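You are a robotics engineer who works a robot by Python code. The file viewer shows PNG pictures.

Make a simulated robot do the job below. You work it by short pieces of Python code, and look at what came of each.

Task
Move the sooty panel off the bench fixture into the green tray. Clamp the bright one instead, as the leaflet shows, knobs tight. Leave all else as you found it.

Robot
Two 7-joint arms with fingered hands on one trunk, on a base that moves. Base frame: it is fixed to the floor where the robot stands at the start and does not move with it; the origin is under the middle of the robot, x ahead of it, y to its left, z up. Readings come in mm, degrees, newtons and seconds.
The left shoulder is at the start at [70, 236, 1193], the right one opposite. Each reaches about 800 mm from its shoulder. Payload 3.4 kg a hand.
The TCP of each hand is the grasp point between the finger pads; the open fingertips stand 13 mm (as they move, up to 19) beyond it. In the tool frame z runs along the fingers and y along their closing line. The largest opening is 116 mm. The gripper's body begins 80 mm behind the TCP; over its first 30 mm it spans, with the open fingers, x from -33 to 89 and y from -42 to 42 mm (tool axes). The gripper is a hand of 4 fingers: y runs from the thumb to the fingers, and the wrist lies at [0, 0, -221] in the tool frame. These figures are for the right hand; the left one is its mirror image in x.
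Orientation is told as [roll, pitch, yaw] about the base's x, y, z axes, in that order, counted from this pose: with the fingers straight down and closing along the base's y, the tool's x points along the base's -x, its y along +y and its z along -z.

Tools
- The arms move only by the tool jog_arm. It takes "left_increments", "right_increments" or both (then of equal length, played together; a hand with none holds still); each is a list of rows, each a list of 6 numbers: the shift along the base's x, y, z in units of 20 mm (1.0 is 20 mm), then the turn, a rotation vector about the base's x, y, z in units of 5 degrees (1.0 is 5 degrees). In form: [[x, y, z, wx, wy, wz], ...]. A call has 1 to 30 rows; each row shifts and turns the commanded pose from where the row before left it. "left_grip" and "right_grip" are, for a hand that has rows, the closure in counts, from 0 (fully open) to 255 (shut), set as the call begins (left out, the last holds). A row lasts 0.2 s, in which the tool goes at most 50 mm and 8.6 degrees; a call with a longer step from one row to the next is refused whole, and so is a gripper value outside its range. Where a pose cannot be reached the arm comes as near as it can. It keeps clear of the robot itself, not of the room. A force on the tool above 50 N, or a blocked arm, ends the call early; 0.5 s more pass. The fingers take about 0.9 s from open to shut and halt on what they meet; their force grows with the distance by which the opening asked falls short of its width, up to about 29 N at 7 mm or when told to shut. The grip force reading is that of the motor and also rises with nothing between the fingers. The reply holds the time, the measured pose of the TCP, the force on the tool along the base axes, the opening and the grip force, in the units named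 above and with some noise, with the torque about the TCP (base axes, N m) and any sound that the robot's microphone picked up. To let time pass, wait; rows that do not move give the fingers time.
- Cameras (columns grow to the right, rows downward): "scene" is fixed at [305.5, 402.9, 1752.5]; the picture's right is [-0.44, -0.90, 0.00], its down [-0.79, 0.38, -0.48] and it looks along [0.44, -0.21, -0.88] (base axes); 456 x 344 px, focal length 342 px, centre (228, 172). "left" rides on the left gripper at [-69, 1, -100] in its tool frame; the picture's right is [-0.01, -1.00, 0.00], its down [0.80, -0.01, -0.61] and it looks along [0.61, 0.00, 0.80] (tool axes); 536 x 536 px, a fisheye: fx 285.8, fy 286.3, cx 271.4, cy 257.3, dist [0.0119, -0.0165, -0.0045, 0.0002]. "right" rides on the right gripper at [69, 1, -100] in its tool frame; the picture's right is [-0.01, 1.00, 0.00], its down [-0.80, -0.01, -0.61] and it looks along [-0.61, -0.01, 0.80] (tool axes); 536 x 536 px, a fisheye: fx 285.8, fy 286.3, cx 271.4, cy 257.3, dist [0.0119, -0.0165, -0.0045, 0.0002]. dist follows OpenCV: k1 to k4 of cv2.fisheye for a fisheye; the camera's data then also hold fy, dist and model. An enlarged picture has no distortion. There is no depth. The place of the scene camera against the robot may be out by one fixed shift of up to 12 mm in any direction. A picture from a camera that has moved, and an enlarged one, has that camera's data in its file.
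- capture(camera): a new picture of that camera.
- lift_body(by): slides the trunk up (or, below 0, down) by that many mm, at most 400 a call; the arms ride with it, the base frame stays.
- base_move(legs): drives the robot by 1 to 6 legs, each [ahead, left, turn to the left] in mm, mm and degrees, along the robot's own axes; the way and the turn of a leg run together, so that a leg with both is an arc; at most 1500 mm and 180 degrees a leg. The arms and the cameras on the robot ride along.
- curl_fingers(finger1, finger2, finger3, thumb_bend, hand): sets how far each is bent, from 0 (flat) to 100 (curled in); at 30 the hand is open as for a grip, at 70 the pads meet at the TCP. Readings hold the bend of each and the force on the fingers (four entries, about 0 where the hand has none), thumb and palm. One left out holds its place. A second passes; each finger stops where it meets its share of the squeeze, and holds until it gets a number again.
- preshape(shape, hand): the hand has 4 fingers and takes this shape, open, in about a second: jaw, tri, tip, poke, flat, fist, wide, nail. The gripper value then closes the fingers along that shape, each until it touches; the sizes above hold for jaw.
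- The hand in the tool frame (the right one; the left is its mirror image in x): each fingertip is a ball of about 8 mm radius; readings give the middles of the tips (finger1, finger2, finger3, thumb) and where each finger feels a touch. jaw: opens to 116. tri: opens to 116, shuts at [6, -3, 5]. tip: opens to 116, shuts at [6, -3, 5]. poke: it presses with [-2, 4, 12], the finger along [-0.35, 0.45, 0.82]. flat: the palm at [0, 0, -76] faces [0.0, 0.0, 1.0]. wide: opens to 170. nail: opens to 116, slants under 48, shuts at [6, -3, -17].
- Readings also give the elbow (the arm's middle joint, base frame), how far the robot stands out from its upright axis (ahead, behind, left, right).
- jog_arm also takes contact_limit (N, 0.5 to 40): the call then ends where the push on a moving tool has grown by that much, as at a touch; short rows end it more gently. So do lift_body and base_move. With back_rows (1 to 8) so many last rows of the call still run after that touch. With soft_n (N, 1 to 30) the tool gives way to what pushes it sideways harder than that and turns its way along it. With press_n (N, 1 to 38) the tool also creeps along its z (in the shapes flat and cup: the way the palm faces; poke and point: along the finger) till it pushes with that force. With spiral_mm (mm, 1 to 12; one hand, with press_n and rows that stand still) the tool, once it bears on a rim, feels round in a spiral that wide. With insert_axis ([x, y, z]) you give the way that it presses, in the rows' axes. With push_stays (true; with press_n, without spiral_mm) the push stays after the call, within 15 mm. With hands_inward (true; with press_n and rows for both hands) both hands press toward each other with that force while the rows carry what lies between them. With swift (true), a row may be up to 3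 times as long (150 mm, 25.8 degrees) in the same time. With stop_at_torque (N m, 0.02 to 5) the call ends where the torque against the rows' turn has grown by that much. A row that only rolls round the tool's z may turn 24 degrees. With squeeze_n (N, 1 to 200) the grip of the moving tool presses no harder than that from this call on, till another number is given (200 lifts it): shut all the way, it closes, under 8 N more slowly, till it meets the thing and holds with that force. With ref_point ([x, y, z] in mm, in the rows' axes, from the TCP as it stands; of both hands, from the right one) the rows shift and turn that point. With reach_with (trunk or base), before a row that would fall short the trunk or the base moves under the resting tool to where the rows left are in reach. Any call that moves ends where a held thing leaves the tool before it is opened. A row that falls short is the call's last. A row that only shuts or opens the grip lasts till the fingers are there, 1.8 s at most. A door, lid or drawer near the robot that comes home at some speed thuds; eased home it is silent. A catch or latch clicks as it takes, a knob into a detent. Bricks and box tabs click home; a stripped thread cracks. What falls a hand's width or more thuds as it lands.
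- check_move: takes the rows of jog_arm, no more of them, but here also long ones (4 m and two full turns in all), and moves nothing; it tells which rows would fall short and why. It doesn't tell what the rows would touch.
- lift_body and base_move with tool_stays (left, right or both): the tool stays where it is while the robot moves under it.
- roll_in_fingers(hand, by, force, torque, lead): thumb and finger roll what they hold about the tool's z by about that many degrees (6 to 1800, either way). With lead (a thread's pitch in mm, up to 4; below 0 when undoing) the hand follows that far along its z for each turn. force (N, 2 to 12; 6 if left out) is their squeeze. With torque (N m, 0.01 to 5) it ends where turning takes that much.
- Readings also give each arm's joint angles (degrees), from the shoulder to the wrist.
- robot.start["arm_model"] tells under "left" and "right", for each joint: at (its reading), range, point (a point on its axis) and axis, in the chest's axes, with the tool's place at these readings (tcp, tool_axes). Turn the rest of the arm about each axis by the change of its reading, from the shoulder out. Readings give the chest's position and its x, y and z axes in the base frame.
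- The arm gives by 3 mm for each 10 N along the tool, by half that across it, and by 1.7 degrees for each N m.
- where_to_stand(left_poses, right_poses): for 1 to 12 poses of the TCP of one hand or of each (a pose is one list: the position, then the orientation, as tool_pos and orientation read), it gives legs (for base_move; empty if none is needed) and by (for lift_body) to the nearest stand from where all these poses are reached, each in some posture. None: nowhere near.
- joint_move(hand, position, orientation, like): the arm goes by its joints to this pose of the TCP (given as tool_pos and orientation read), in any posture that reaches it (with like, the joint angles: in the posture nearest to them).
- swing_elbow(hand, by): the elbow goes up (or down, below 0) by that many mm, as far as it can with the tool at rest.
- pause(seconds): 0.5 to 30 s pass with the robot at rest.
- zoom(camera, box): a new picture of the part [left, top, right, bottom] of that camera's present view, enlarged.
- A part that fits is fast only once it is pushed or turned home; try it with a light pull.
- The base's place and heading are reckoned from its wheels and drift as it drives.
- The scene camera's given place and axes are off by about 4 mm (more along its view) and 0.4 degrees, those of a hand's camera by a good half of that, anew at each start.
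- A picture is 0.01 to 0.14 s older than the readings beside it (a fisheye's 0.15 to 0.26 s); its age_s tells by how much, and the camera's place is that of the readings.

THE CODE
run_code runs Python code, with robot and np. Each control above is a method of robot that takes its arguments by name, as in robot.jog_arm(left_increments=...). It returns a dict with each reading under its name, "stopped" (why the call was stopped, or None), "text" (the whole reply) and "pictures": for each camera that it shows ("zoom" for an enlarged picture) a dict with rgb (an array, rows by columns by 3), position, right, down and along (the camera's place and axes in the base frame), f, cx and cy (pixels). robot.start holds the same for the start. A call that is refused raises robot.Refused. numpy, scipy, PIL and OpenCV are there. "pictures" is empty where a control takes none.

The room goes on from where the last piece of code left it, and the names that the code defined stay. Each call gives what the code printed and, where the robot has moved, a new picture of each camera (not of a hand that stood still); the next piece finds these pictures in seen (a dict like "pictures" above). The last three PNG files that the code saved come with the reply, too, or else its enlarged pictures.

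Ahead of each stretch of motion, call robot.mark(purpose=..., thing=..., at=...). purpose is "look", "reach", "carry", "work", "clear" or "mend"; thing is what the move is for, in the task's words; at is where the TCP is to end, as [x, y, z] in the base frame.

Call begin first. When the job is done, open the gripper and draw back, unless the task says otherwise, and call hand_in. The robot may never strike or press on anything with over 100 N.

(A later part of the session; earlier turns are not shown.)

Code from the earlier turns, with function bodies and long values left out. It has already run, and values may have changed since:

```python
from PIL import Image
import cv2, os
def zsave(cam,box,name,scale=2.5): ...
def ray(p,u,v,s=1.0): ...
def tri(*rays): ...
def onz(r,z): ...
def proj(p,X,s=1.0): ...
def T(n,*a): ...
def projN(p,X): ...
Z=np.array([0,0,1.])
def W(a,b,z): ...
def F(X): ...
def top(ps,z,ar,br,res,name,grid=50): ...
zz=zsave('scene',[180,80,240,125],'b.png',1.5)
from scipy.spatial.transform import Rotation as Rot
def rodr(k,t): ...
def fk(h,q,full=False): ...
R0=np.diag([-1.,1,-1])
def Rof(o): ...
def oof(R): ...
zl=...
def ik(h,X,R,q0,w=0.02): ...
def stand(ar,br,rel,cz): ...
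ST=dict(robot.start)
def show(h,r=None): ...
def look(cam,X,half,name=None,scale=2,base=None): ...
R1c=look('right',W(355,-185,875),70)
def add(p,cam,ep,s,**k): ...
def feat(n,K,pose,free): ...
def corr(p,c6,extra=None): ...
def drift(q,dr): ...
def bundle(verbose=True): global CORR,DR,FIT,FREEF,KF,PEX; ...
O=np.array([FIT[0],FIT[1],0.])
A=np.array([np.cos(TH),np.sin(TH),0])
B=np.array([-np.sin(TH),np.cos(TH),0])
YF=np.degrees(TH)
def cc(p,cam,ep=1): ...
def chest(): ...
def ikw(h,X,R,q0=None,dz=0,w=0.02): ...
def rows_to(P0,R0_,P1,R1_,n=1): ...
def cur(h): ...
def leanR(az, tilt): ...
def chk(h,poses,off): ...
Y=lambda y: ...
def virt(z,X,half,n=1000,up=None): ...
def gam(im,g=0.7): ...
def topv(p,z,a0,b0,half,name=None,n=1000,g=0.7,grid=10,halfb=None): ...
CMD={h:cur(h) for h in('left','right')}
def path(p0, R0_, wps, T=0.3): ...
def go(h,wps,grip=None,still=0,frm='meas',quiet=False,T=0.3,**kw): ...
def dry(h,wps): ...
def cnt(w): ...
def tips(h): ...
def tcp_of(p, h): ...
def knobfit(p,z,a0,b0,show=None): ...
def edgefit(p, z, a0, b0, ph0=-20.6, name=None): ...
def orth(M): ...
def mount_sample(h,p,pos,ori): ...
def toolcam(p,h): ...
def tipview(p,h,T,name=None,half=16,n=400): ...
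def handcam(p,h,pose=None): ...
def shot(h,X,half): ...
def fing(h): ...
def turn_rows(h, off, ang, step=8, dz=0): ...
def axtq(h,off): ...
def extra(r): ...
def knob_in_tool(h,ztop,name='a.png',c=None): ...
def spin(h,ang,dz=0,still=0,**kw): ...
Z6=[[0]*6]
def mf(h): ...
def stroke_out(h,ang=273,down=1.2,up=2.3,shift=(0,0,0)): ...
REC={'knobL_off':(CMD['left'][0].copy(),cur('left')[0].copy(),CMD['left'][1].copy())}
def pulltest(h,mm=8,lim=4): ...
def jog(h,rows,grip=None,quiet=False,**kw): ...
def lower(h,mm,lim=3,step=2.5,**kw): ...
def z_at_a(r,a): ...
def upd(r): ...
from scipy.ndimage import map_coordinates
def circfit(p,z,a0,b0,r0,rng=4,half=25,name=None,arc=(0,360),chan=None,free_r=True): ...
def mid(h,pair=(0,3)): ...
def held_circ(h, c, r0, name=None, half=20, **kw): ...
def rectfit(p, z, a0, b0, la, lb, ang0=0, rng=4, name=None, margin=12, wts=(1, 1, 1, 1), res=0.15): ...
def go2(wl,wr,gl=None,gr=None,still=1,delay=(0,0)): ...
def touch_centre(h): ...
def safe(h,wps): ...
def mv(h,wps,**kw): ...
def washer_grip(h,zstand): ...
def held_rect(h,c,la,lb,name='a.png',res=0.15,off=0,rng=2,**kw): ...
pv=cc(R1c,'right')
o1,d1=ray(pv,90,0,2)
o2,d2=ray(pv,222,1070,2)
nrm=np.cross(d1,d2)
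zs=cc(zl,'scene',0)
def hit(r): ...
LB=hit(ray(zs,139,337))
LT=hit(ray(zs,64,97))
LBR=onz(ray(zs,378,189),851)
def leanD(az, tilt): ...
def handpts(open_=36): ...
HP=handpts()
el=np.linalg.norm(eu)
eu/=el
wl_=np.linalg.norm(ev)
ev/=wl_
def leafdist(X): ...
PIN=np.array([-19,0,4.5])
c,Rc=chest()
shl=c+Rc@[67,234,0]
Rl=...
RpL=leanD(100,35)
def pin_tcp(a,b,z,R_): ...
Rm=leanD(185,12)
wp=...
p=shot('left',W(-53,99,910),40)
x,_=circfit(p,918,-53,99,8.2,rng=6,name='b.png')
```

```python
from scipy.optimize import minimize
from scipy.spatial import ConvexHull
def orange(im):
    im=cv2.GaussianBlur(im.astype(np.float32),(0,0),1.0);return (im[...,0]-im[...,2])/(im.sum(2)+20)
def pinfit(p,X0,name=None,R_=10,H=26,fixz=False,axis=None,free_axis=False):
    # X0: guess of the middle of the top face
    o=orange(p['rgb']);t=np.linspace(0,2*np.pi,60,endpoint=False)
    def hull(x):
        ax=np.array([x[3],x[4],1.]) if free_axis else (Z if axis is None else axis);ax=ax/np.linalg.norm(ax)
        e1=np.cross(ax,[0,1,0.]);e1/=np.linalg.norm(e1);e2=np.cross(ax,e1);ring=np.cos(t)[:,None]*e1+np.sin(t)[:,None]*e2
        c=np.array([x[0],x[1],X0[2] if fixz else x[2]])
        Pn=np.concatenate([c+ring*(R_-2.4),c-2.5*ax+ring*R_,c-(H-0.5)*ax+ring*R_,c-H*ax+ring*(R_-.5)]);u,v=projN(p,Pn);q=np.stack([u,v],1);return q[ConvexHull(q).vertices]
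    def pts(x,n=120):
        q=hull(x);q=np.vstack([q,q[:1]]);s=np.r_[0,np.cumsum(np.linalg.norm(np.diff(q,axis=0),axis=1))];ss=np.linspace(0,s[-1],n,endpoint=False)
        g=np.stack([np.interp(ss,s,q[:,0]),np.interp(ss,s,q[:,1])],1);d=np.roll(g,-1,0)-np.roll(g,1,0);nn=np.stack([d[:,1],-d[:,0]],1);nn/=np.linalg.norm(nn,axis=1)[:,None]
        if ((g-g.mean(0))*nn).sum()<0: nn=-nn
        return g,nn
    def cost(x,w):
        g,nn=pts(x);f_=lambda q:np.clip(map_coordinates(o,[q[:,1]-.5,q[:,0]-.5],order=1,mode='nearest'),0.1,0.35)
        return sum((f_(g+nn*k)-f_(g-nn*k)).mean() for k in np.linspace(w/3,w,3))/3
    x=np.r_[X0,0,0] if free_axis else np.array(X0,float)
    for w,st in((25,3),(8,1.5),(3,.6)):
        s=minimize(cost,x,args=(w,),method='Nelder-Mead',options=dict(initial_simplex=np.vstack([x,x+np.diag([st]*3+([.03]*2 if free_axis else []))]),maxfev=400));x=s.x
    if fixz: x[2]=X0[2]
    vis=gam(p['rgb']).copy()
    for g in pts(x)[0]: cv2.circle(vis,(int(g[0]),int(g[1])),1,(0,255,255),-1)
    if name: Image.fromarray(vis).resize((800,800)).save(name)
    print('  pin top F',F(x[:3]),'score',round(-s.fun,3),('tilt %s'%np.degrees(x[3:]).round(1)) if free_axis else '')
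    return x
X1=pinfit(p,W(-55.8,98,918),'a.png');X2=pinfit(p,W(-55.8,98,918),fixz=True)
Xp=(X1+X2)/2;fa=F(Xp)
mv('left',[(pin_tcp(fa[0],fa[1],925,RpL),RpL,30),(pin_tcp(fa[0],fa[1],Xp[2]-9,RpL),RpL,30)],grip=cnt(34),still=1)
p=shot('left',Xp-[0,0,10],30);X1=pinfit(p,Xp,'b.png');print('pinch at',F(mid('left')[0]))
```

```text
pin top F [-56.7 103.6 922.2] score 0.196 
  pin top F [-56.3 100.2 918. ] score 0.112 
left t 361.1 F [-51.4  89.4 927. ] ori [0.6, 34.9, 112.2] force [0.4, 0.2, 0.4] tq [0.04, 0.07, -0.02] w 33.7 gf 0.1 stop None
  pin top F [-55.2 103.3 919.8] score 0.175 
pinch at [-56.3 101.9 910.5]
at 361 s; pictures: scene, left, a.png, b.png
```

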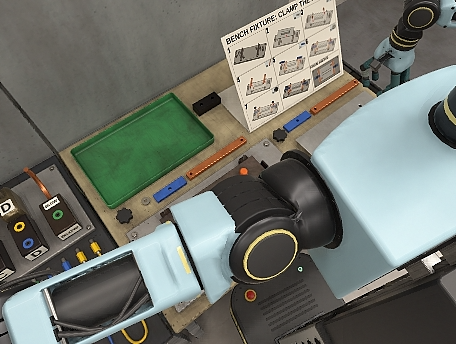

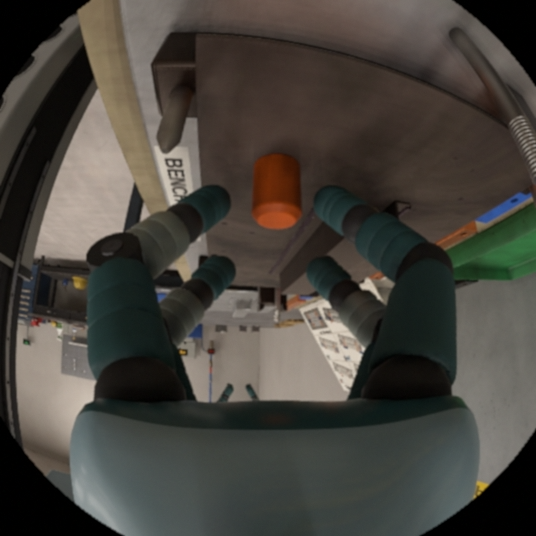

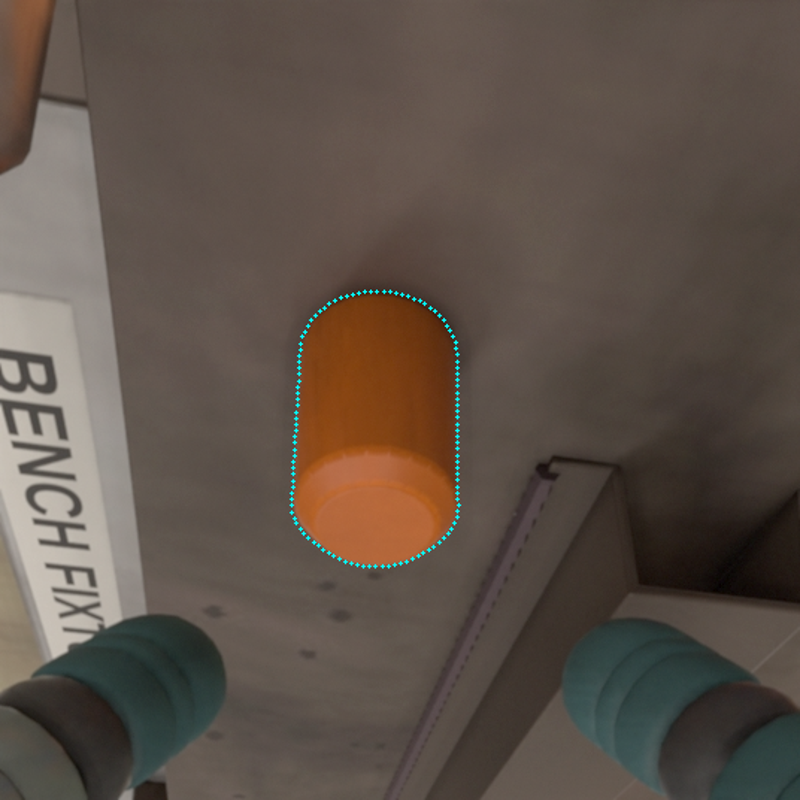

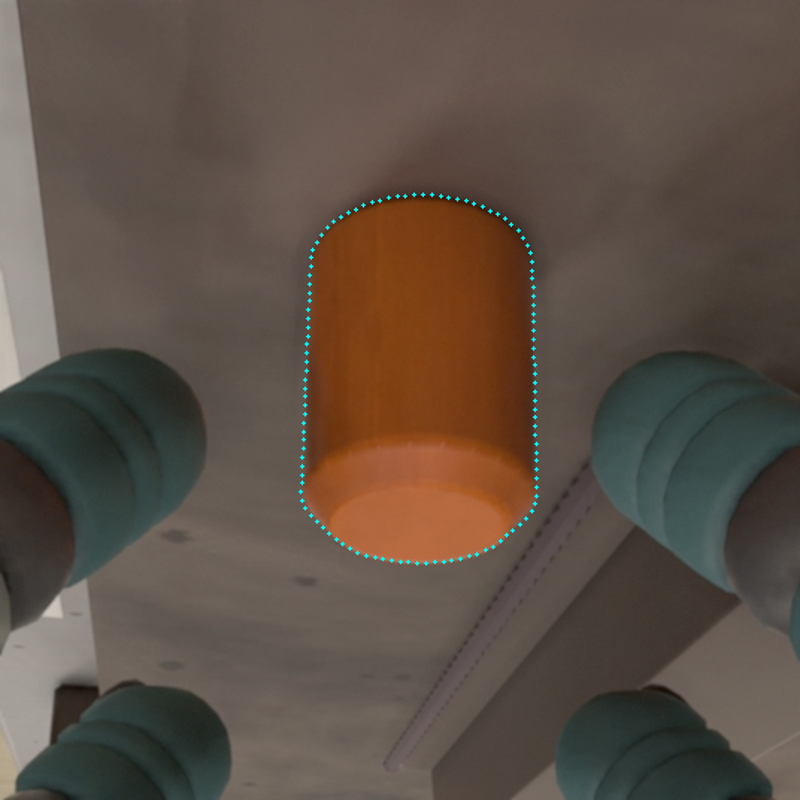

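```python
p0=CMD['left'][0]
r=jog('left',[list(np.r_[(0.7*A-1.5*Z)/20,0,0,0])]+Z6*7,grip=255,squeeze_n=14);fing('left')
p=shot('left',Xp-[0,0,10],30);X1=pinfit(p,Xp,'b.png');print('pinch at',F(mid('left')[0]))
```

```text
left t 363.4 F [-50.6  88.9 924.6] ori [0.6, 34.9, 112.2] force [0.9, 1.5, 0.1] tq [-0.02, 0.02, 0.01] w 10.7 gf 13.6 stop None
  bend [65.0, 72.0, 71.0, 64.0] ff [11.4, 0.0, 0.0, 0.1, 12.1, 0.1] tips [[-19.0, 14.5, 4.8], [19.3, 3.9, 4.6], [19.1, -6.0, 3.7], [-19.5, -15.1, 4.1]] touch [[-17.3, 9.3, 4.5], None, None, [-18.2, -10.0, 4.4]] mean [0.04, 0.09, -0.07]
  pin top F [-56.  103.8 921.2] score 0.12 
pinch at [-55.5 102.2 909.5]
at 363 s; pictures: scene, left, b.png
```

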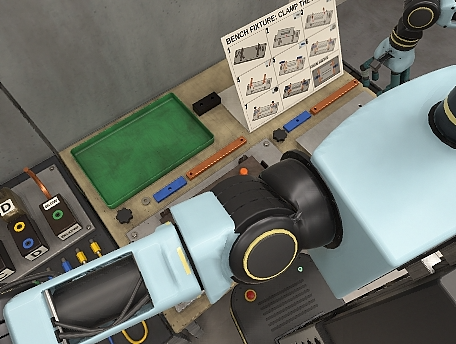

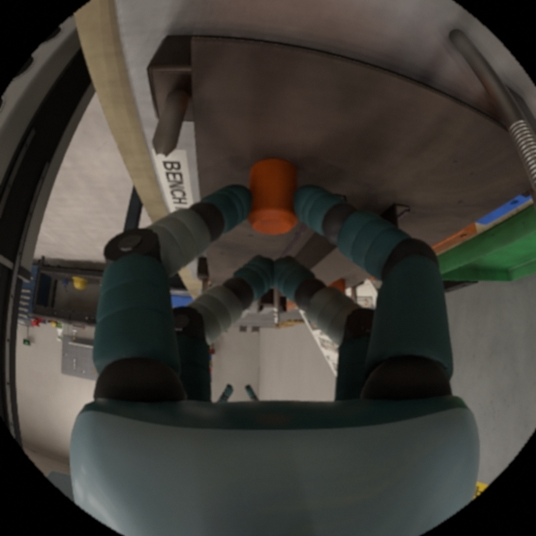

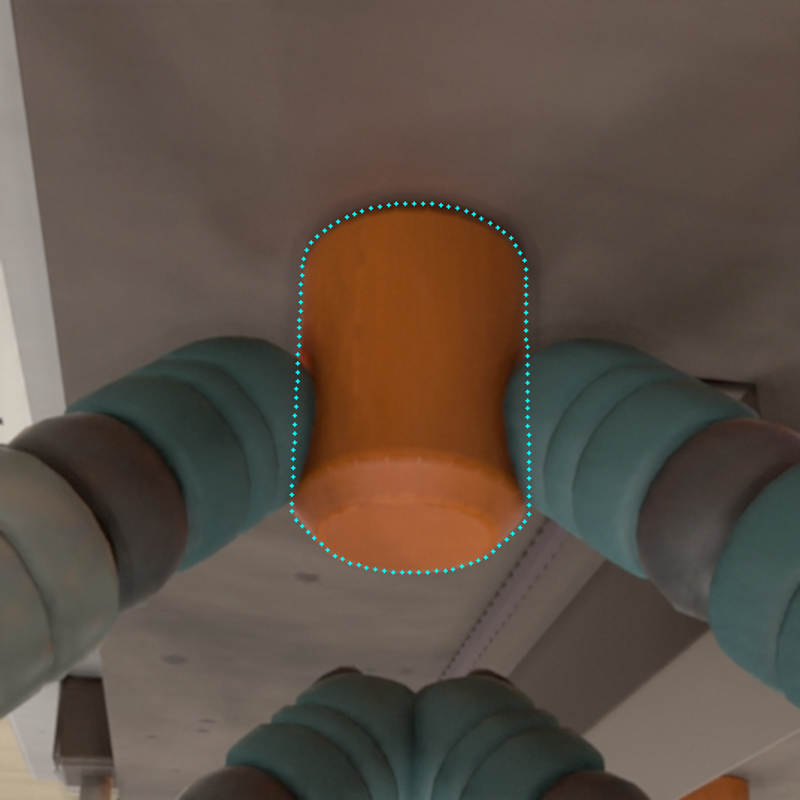

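```python
REC['pinL']=(CMD['left'][0].copy(),RpL.copy(),cur('left')[0].copy())
robot.mark(purpose='carry',thing='left locating pin',at=list(pin_tcp(345,-163,897,leanD(120,35))))
r=jog('left',[[0,0,0.15,0,0,0]]*12,contact_limit=10);fing('left')
Xp=mid('left')[0]+[0,0,10]
p=shot('left',Xp-[0,0,30],45);X1=pinfit(p,Xp,'b.png',free_axis=True);print('pinch at',F(mid('left')[0]))
pinshot1=p
```

```text
left t 366.2 F [-50.2  87.6 961.1] ori [0.6, 34.9, 112.2] force [0.2, 0.3, -0.6] tq [-0.03, 0.01, -0.01] w 11.0 gf 13.8 stop None
  bend [65.0, 72.0, 71.0, 64.0] ff [12.6, 0.1, 0.0, 0.1, 13.4, 0.0] tips [[-19.1, 14.2, 4.0], [19.3, 3.9, 4.6], [19.1, -6.0, 3.7], [-16.9, -15.3, 3.2]] touch [[-16.4, 10.1, 5.5], None, None, [-17.5, -9.4, 4.1]] mean None
  pin top F [-56.2 103.7 957.5] score 0.135 tilt [-1.4  1.1]
pinch at [-55.2 101.7 946.9]
at 366 s; pictures: scene, left, b.png
```

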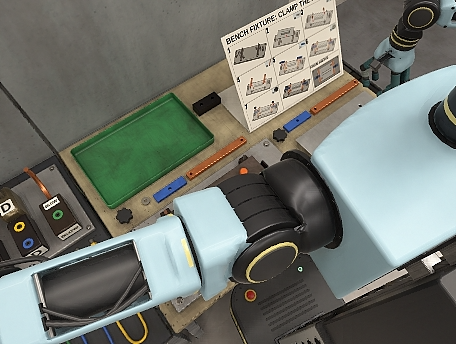

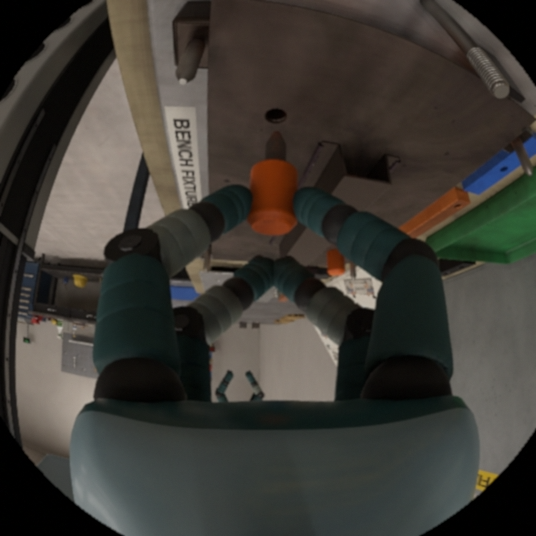

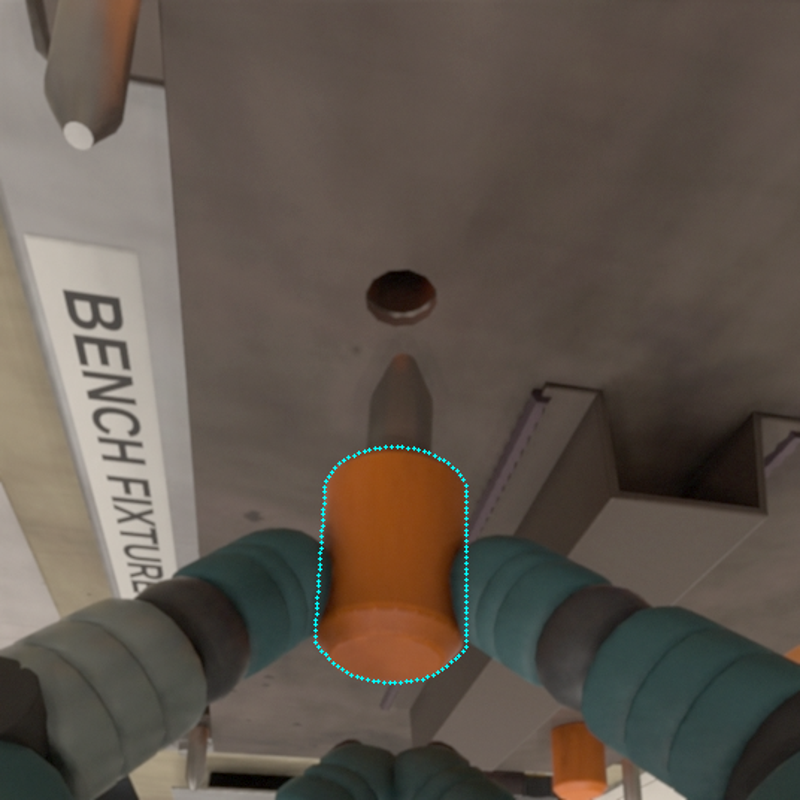

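```python
s8=800/536
Xh=onz(ray(p,401.5,297,s8),892.5);print('hole',F(Xh),'width',np.linalg.norm(onz(ray(p,366,297,s8),892.5)-onz(ray(p,437,297,s8),892.5)))
o,d=ray(p,402,353,s8);t=((Xh-o)[:2]@d[:2])/(d[:2]@d[:2]);print('tip',F(o+t*d),'pinch',F(CMD['left'][0]+RpL@PIN))
REC['holeL']=Xh.copy()
RpH=leanD(120,35)
p0=CMD['left'][0]
mv('left',[(p0+[0,0,18],None,60),(pin_tcp(60,70,972,leanD(108,35)),leanD(108,35),130),(pin_tcp(215,-50,965,RpH),RpH,140)])
r=upd(robot.lift_body(by=-100,tool_stays='left'));show('left');show('right');extra(r);fing('left')
CMD['right']=(CMD['right'][0]-[0,0,100],CMD['right'][1])
print(F(CMD['left'][0]),F(CMD['right'][0]),ST['chest position'],ST['left_joint angles'],F(ST['left_elbow']))
safe('left',[(pin_tcp(345,-163,945,RpH),RpH,120),(pin_tcp(345,-163,894,RpH),RpH,120),(pin_tcp(345,-207,894,RpH),RpH,120)])
```

```text
hole [-54.5  99.4 892.5] width 11.36708524977662
tip [-54.3  99.4 903.6] pinch [-55.8 101.9 945.6]
left t 370.2 F [224.2 -62.8 978.2] ori [0.8, 35.3, 132.3] force [-0.6, -0.5, -0.2] tq [-0.01, 0.03, -0.02] w 10.1 gf 14.0 stop None
left t 372.4 F [225.5 -62.4 979.5] ori [0.7, 35.3, 132.4] force [-0.2, 1.0, 0.3] tq [0.01, 0.0, 0.02] w 10.1 gf 14.0 stop None
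right t 372.4 F [ -24.9 -473.   975.9] ori [0.1, 0.1, -77.3] force [0.0, -0.4, -0.2] tq [-0.01, 0.0, -0.03] w 30.0 gf 0.1 stop None
   >> 
  bend [66.0, 72.0, 71.0, 64.0] ff [13.2, 0.0, 0.1, 0.0, 13.1, 0.0] tips [[-19.5, 14.2, 4.2], [19.3, 3.9, 4.6], [19.1, -6.0, 3.7], [-18.9, -16.3, 4.0]] touch [[-18.0, 8.6, 5.1], None, None, [-18.6, -11.7, 5.2]] mean None
[221.5 -61.2 979.6] [ -25. -470.  975.] [343.3, 92.6, 1277.7] [24.8, 42.8, -32.1, 111.7, 56.4, -70.7, -98.7] [ -39.2  271.8 1094.7]
at 372 s; pictures: scene, right, left
```

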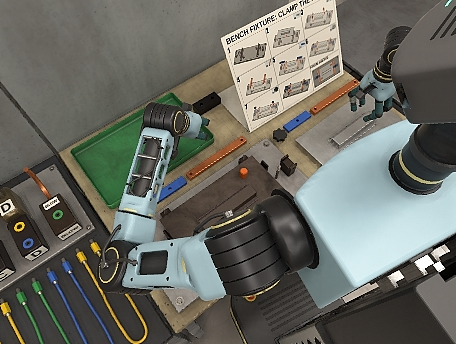

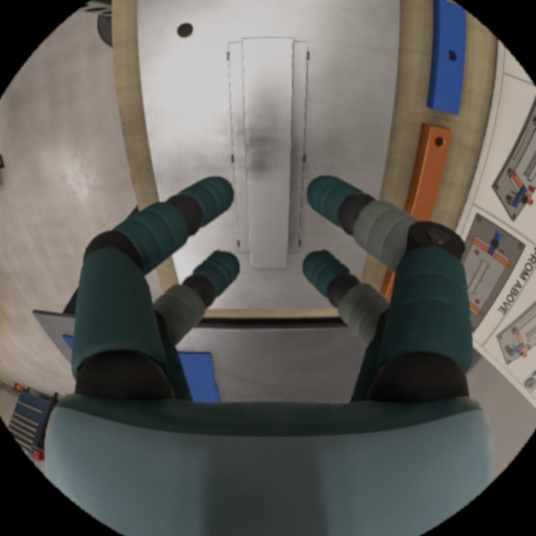

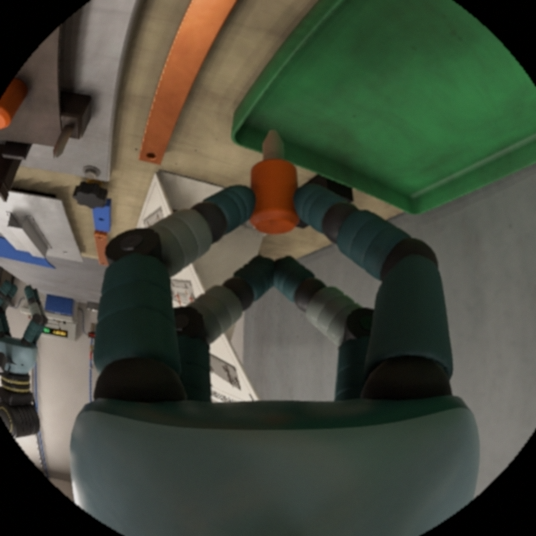

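```python
p=shot('left',W(330,-230,930),150);Image.fromarray(gam(virt(p,W(330,-230,930),150,n=900,up=Z))).save('a.png')
z_=zsave('scene',[170,20,270,140],'b.png',2)
```

```text
at 372 s; pictures: a.png, b.png
```

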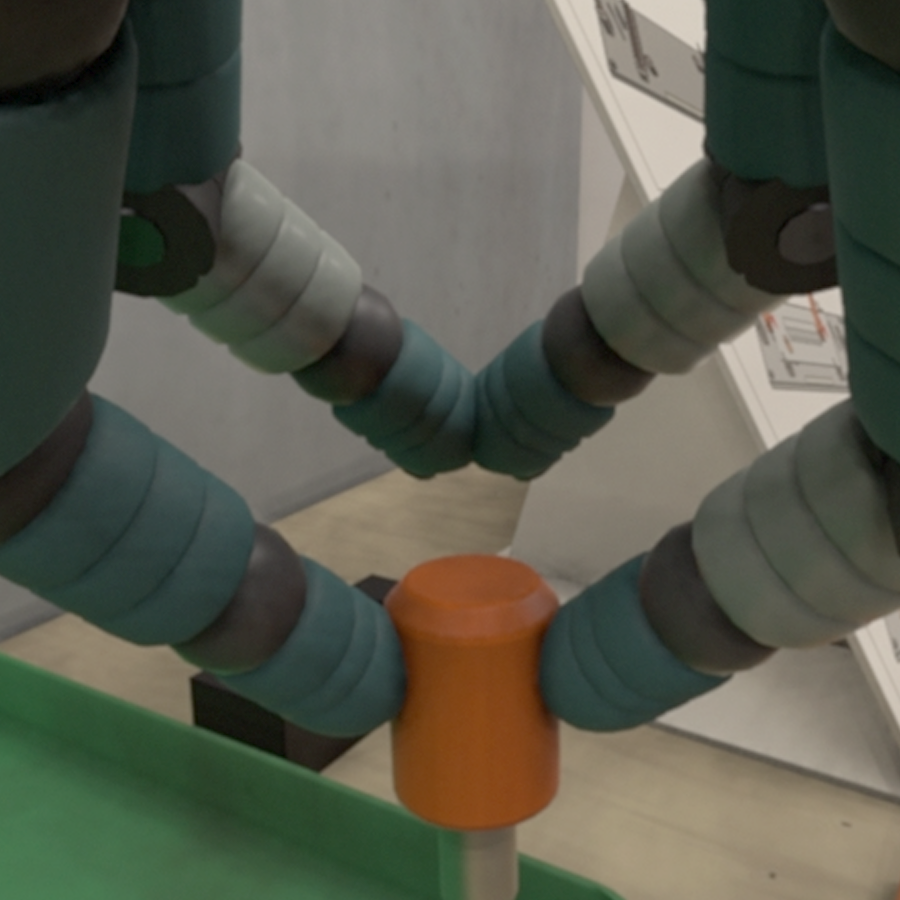

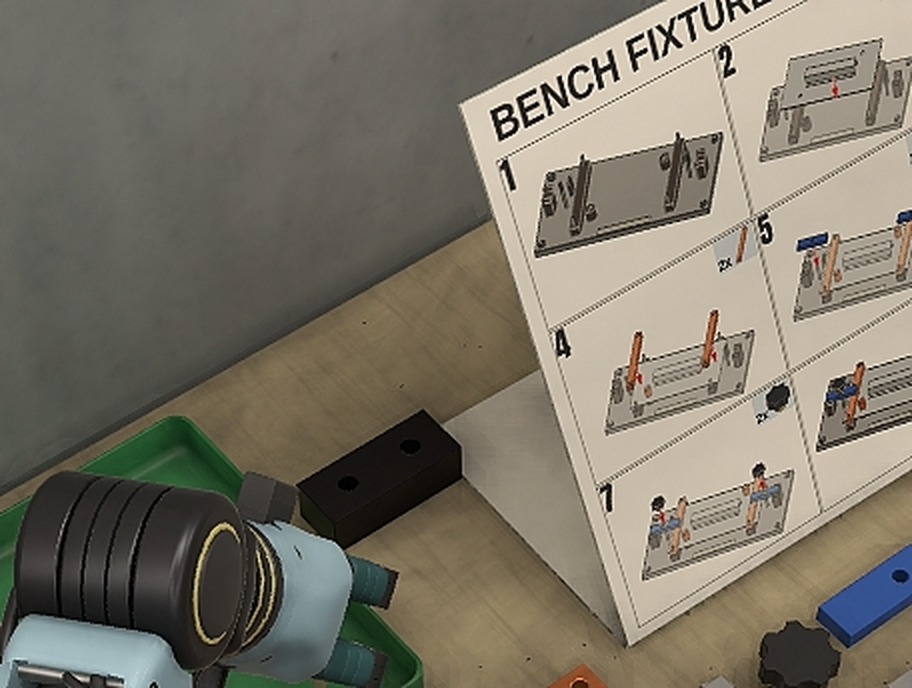

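```python
def azv(az): return A*np.cos(np.radians(az))+B*np.sin(np.radians(az))
def pin_over(a,b,z,R_,az): return pin_tcp(a,b,z,R_)+2.7*azv(az)
mv('left',[(pin_over(335,-155,955,RpH,120),RpH,110),(pin_over(342,-162,934,RpH,120),RpH,50)],still=1)
def pin_view(h,Xhole,name='a.png',half=38):
    Xm=(mid(h)[0]-[0,0,35]+Xhole)/2
    p=shot(h,Xm,half);Xc=Xm;n=900
    # upright virtual view
    pos=np.array(p['position']);al=Xc-pos;dist=np.linalg.norm(al);al/=dist;rt=np.cross(al,Z);rt/=np.linalg.norm(rt);dn=np.cross(al,rt)
    im=virt(p,Xc,half,n=n,up=Z)
    v=dict(position=pos,right=rt,down=dn,along=al,f=n/2*dist/half,cx=n/2,cy=n/2,rgb=im)
    vis=gam(im,0.5).copy()
    t=np.linspace(0,2*np.pi,24,endpoint=False)
    for tt in t:
        u_,v_=proj(v,Xhole+5.6*(A*np.cos(tt)+B*np.sin(tt)));cv2.circle(vis,(int(u_),int(v_)),1,(255,0,0),-1)
    Image.fromarray(vis).save(name);return v
H1=W(345,-162.7,879.5);H2=W(345,-206.5,879.5)
v=pin_view('left',H1);print(F(mid('left')[0]))
```

```text
left t 375.7 F [ 350.2 -169.8  947.5] ori [0.7, 35.3, 132.3] force [0.1, -0.2, 0.6] tq [0.01, 0.02, 0.01] w 9.6 gf 6.3 stop None
[ 341.1 -159.2  933.3]
at 376 s; pictures: scene, left, a.png
```

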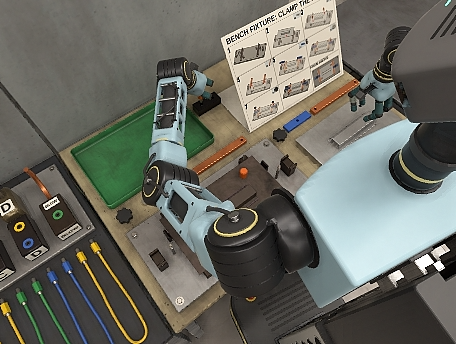

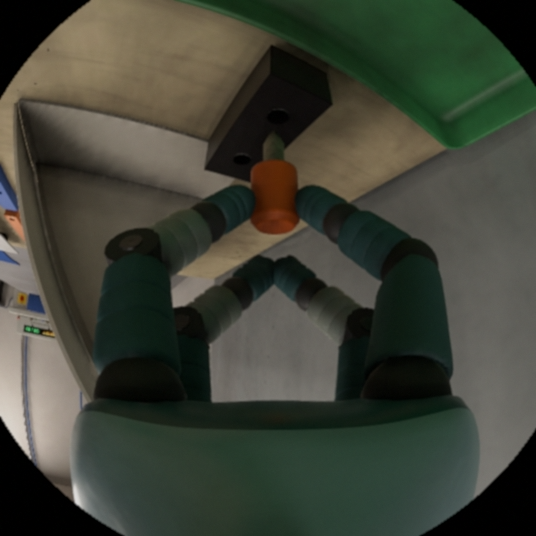

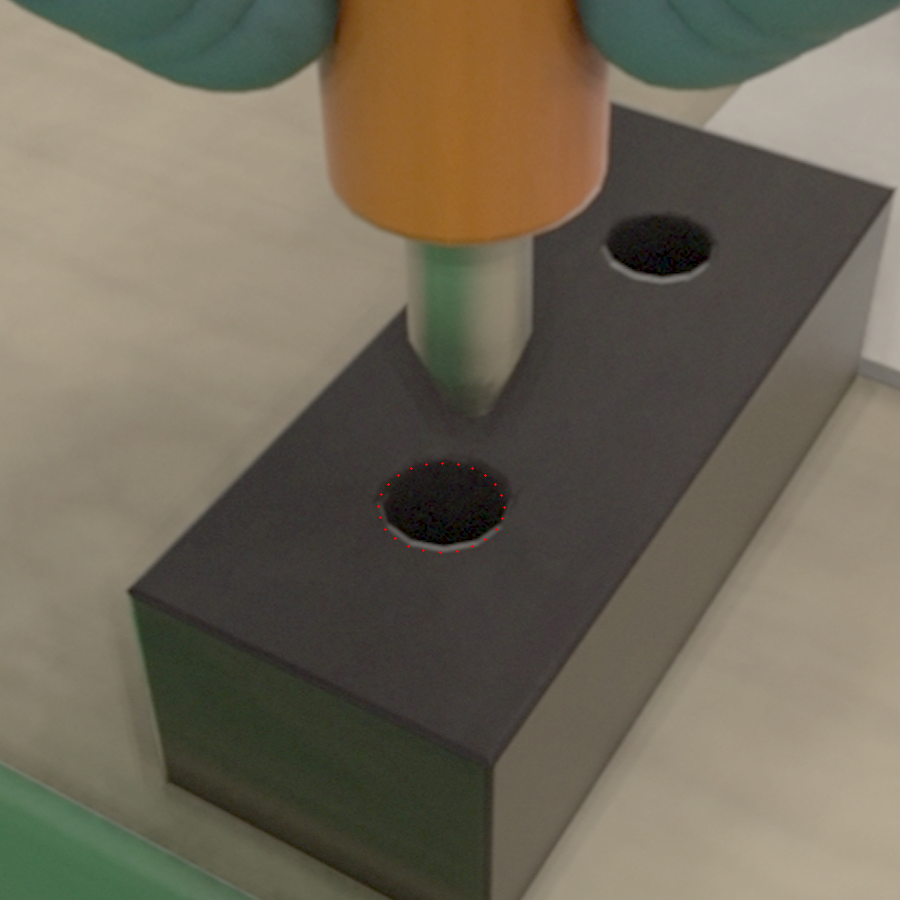

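```python
fing('left')
def pin_offset(v,hole_px,tip_px,zhole,h='left',az=120):
    Xh=onz(ray(v,*hole_px),zhole);ax=CMD[h][0]+cur(h)[1]@PIN-2.7*azv(az)
    o,d=ray(v,*tip_px);n=azv(az);t=((ax-o)@n)/(d@n);tip=o+t*d
    print('hole',F(Xh),'tip',F(tip),'axis guess',F(ax));dd=Xh-tip;return Xh,dd
Xh,dd=pin_offset(v,(445,505),(473,410),879.5)
p0=CMD['left'][0]
go('left',[(p0+[dd[0],dd[1],-7],None,20)],frm='cmd',quiet=True)
r=lower('left',34,4,2.5);fing('left')
v=pin_view('left',Xh,half=38)
```

```text
bend [66.0, 72.0, 71.0, 64.0] ff [6.1, 0.0, 0.0, 0.0, 6.1, 0.0] tips [[-19.5, 14.2, 4.2], [19.3, 3.9, 4.6], [19.1, -7.1, 4.0], [-19.7, -15.6, 5.5]] touch [[-17.7, 8.7, 4.8], None, None, [-16.5, -11.2, 6.0]] mean None
hole [ 344.8 -163.   879.5] tip [ 341.6 -162.3  893. ] axis guess [ 342.  -162.1  933.9]
left t 380.6 F [ 351.7 -171.3  910.6] ori [0.7, 35.2, 132.3] force [-1.0, 0.5, 1.0] tq [0.02, 0.01, -0.01] w 10.8 gf 9.1 stop stopped in row 14 (left hand): the force on the tool changed by as much as was asked; the commanded pose now lies on the row's line, as far along as the tool got
   >> stopped in row 14 (left hand): the force on the tool changed by as much as was asked; the commanded pose now lies on the row's line, as far along as t
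  bend [66.0, 72.0, 71.0, 64.0] ff [8.4, 0.1, 0.0, 0.0, 8.3, 0.0] tips [[-19.5, 14.2, 4.2], [19.3, 3.9, 4.6], [19.1, -7.1, 4.0], [-20.1, -16.3, 5.2]] touch [[-17.2, 9.6, 4.4], None, None, [-18.0, -10.6, 4.6]] mean None
at 381 s; pictures: scene, left, a.png
```

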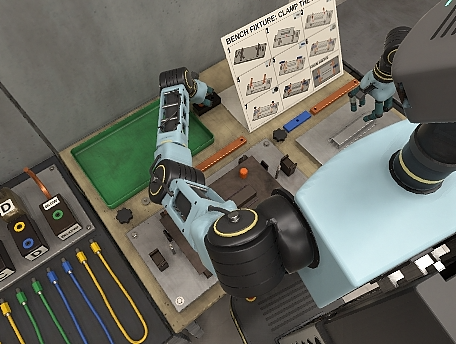

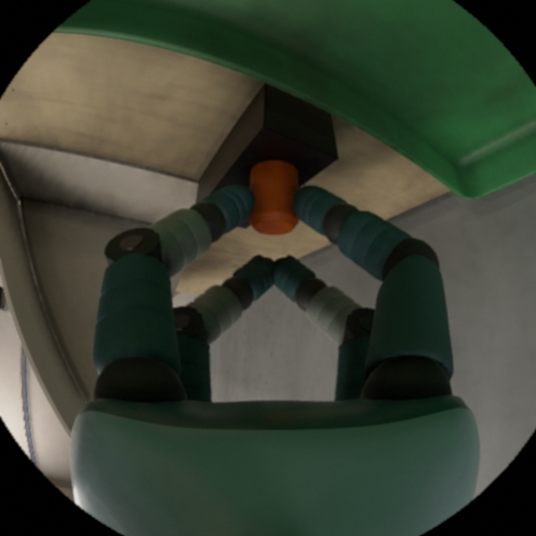

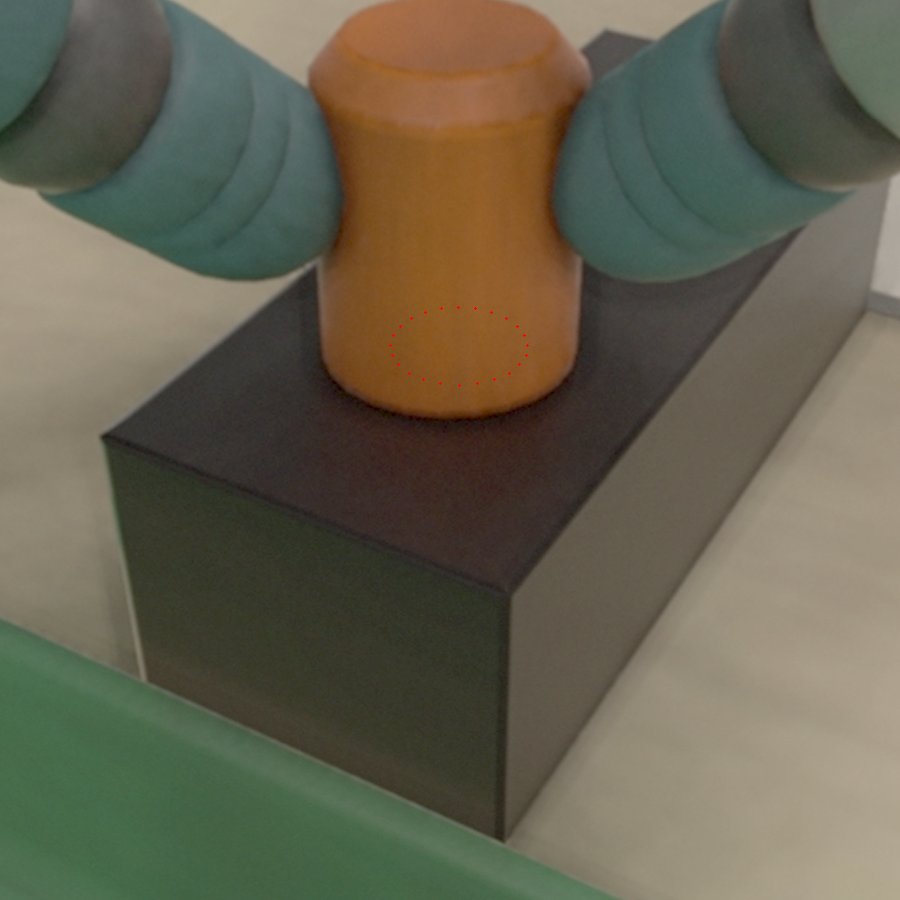

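```python
REC['H1']=(CMD['left'][0].copy(),RpH.copy())
robot.mark(purpose='clear',thing='left locating pin',at=list(CMD['left'][0]+[0,0,45]))
jog('left',Z6,grip=cnt(36),quiet=True)
p0=CMD['left'][0]
robot.mark(purpose='reach',thing='right locating pin',at=list(pin_over(55,-98,909,RpH,120)))
mv('left',[(p0+[0,0,35]+8*azv(120),None,60),(pin_over(260,-125,960,RpH,120),RpH,140),(pin_over(75,-100,960,RpH,120),RpH,150),(pin_over(55,-98,935,RpH,120),RpH,60)],still=1)
print(ST['left_joint angles'],F(ST['left_elbow']))
def pin_locate(h,X0,name='a.png'):
    p=shot(h,X0-[0,0,10],35);X1=pinfit(p,X0,name);X1=p['position']+(X1-p['position'])*1.03
    print('  corrected',F(X1),'pinch',F(CMD[h][0]+cur(h)[1]@PIN));return X1
Xp=pin_locate('left',W(55,-98,918))
```

```text
left t 385.7 F [  60.5 -108.   946.9] ori [0.6, 35.3, 132.4] force [-0.1, -0.6, 0.3] tq [-0.01, 0.0, -0.01] w 35.9 gf 0.0 stop None
[8.2, 45.3, -44.3, 137.5, 30.4, -70.1, -75.5] [-100.6  287.6 1071.8]
  pin top F [ 54.6 -92.9 923.5] score 0.169 
  corrected [ 56.2 -95.5 921.5] pinch [ 53.6 -95.8 934.9]
at 386 s; pictures: scene, left, a.png
```

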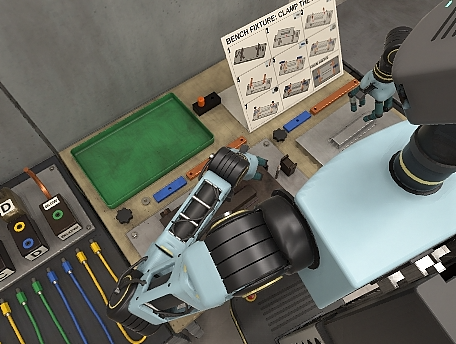

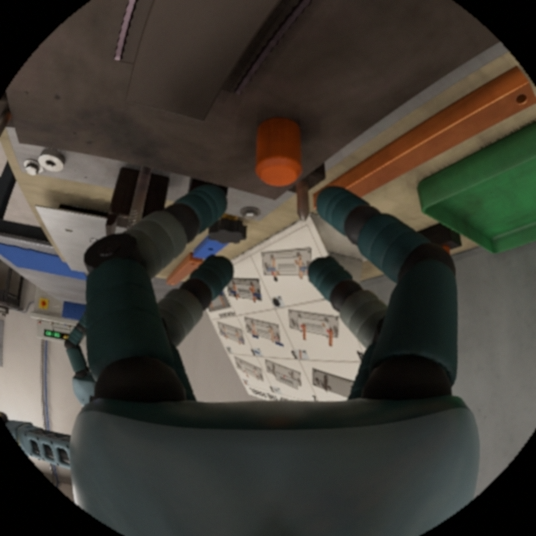

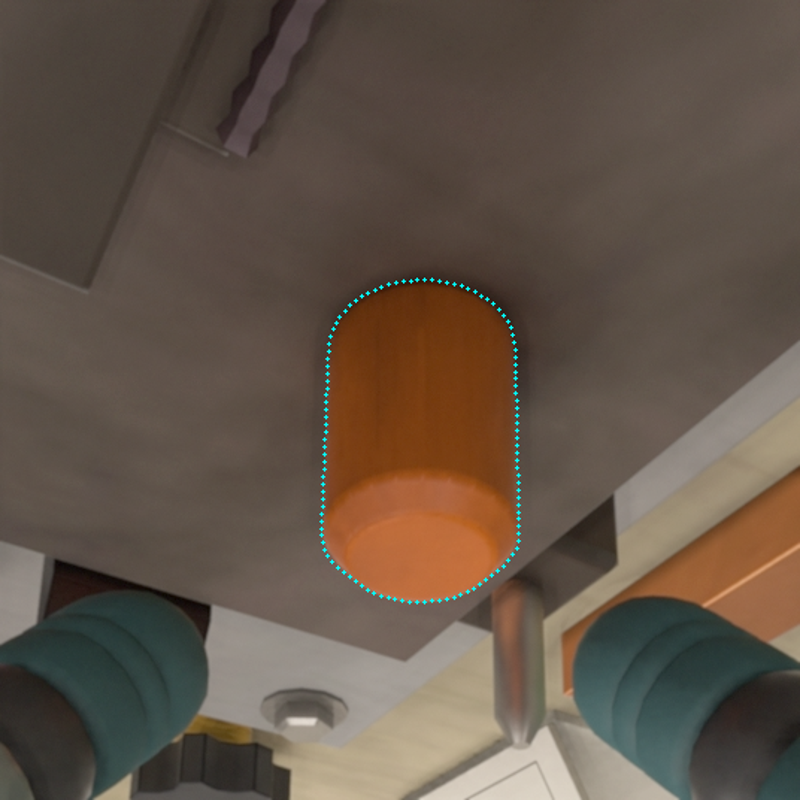

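```python
def pin_locate(h,X0,name='a.png'):
    p=shot(h,X0-[0,0,10],35);X1=pinfit(p,X0,name);X1=p['position']+(X1-p['position'])*1.045
    print('  corrected',F(X1),'pinch',F(CMD[h][0]+cur(h)[1]@PIN));return X1
Xp=pin_locate('left',Xp);fa=F(Xp)
mv('left',[(pin_tcp(fa[0],fa[1],925,RpH),RpH,30),(pin_tcp(fa[0],fa[1],Xp[2]-10,RpH),RpH,30)],grip=cnt(34),quiet=True)
Xp=pin_locate('left',Xp)
d=Xp-(CMD['left'][0]+RpH@PIN);d[2]=0;print(d)
if np.linalg.norm(d)<2: d*=0
r=jog('left',[list(np.r_[d/20,0,0,0])]+Z6*7,grip=255,squeeze_n=14);fing('left')
if ST['left_touch'][0] is not None and ST['left_touch'][3] is not None:
    REC['pinR']=(CMD['left'][0].copy(),RpH.copy(),cur('left')[0].copy())
    robot.mark(purpose='carry',thing='right locating pin',at=list(pin_tcp(345,-206,897,RpH)))
    r=jog('left',[[0,0,0.15,0,0,0]]*12,contact_limit=10);fing('left')
    v=pin_view('left',W(fa[0],fa[1],Xp[2]-26),'b.png')
```

```text
pin top F [ 54.6 -92.9 923.5] score 0.17 
  corrected [ 56.9 -96.8 920.5] pinch [ 53.6 -95.8 934.9]
  pin top F [ 54.8 -94.2 919.8] score 0.159 
  corrected [ 57.  -98.  917.8] pinch [ 56.9 -96.8 910.5]
[ 0.3 -1.2  0. ]
left t 389.5 F [  66.6 -109.5  924.2] ori [0.6, 35.3, 132.4] force [-0.2, -0.3, 0.6] tq [0.01, 0.01, 0.01] w 11.1 gf 13.7 stop None
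  bend [65.0, 72.0, 71.0, 64.0] ff [13.2, 0.1, 0.0, 0.0, 12.9, 0.1] tips [[-18.9, 14.9, 5.6], [18.3, 3.7, 3.8], [19.5, -6.0, 3.7], [-19.1, -15.5, 4.7]] touch [[-19.1, 9.9, 4.2], None, None, [-18.5, -11.5, 4.0]] mean [-0.18, -0.14, 0.0]
left t 392.4 F [  65.9 -109.9  960.7] ori [0.6, 35.3, 132.4] force [0.1, -0.1, -0.1] tq [0.0, -0.02, -0.02] w 10.9 gf 13.7 stop None
  bend [65.0, 72.0, 71.0, 64.0] ff [13.2, 0.1, 0.0, 0.0, 13.2, 0.1] tips [[-18.9, 14.9, 5.6], [18.3, 3.7, 3.8], [19.5, -6.0, 3.7], [-19.1, -15.5, 4.7]] touch [[-19.6, 10.0, 3.3], None, None, [-18.2, -10.9, 4.3]] mean None
at 392 s; pictures: scene, left, a.png, b.png
```

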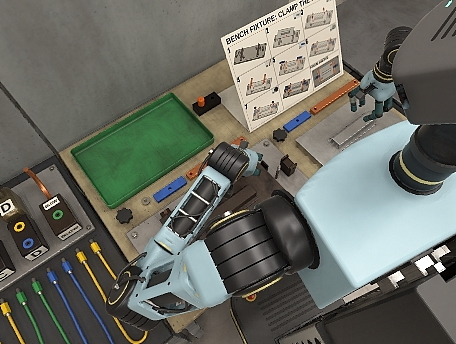

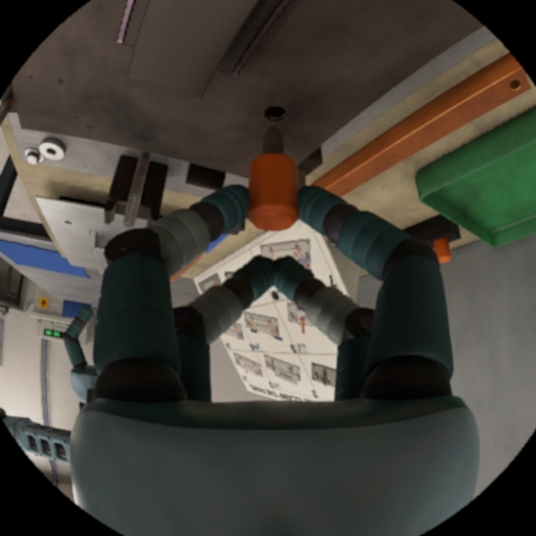

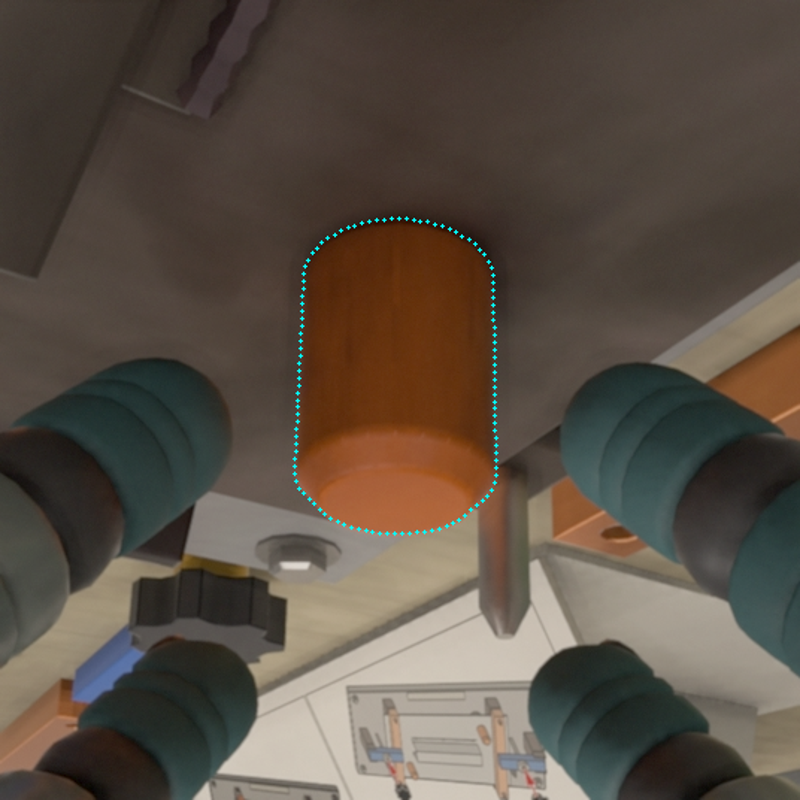

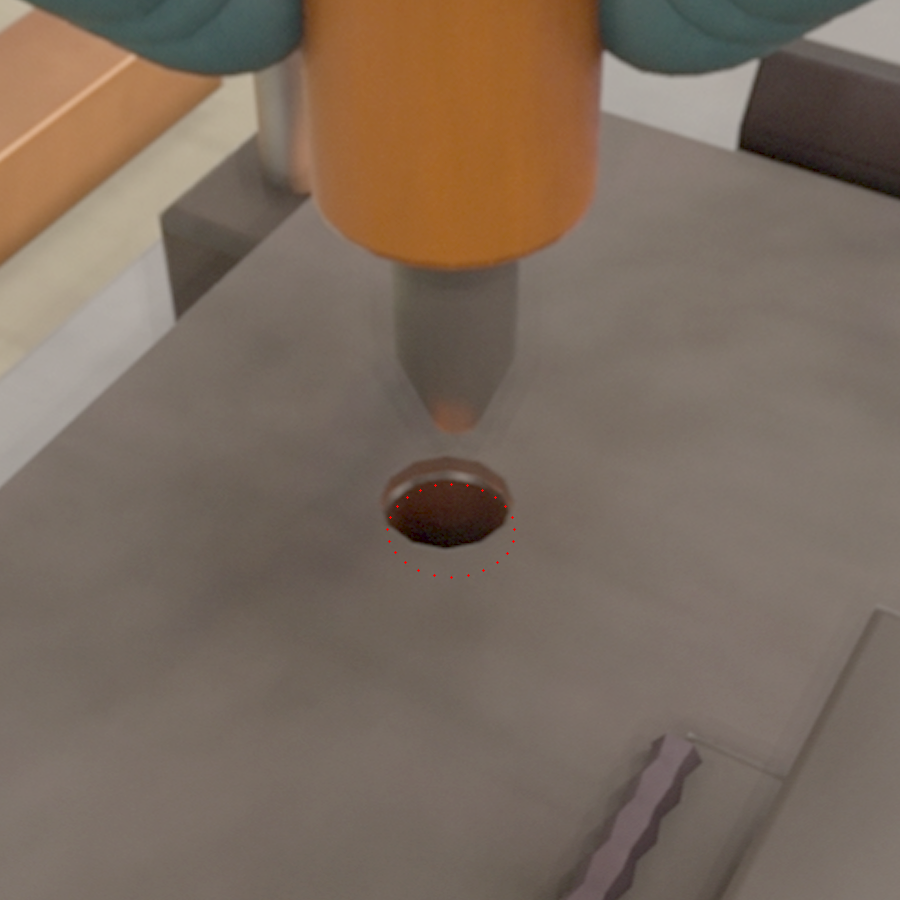

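```python
def clearance(h,wps,HPx=None):
    HPx=HP if HPx is None else HPx
    p,R_=CMD[h];best=(1e9,None)
    for w in path(p,R_,wps):
        p=p+np.array(w[:3])*20;R_=Rot.from_rotvec(np.radians(np.array(w[3:])*5)).as_matrix()@R_
        d=(leafdist(p+HPx[:,:3]@R_.T)-HPx[:,3]);i=d.argmin()
        if d[i]<best[0]: best=(round(d[i],1),F(p),HPx[i])
    return best
HP20=handpts(16)
p0=CMD['left'][0]
wp=[(p0+[0,0,20],None,60),(pin_tcp(240,-100,968,RpH),RpH,140),(pin_tcp(325,-150,965,RpH),RpH,110),(pin_tcp(345,-195,960,RpH),RpH,60),(pin_tcp(344.5,-205,936,RpH),RpH,40)]
print(clearance('left',wp,HP20))
if clearance('left',wp,HP20)[0]>14:
    mv('left',wp,still=1);fing('left');print(ST['left_joint angles'])
    v=pin_view('left',H2)
```

```text
(np.float64(23.8), array([ 351. , -216.2,  950.6]), array([ 18.,  27., -90.,  18.]))
left t 397.1 F [ 354.1 -217.7  948.6] ori [0.6, 35.3, 132.3] force [-1.2, 0.6, -0.1] tq [0.01, -0.02, 0.0] w 10.9 gf 13.7 stop None
  bend [65.0, 72.0, 71.0, 64.0] ff [13.0, 0.0, 0.0, 0.1, 12.9, 0.1] tips [[-18.9, 14.9, 5.6], [18.3, 3.7, 3.8], [19.5, -6.0, 3.7], [-19.1, -15.5, 4.7]] touch [[-19.2, 10.8, 4.7], None, None, [-19.0, -10.6, 3.8]] mean None
[55.4, 5.8, -44.9, 49.9, 52.1, -60.1, -113.2]
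at 397 s; pictures: scene, left, a.png
```

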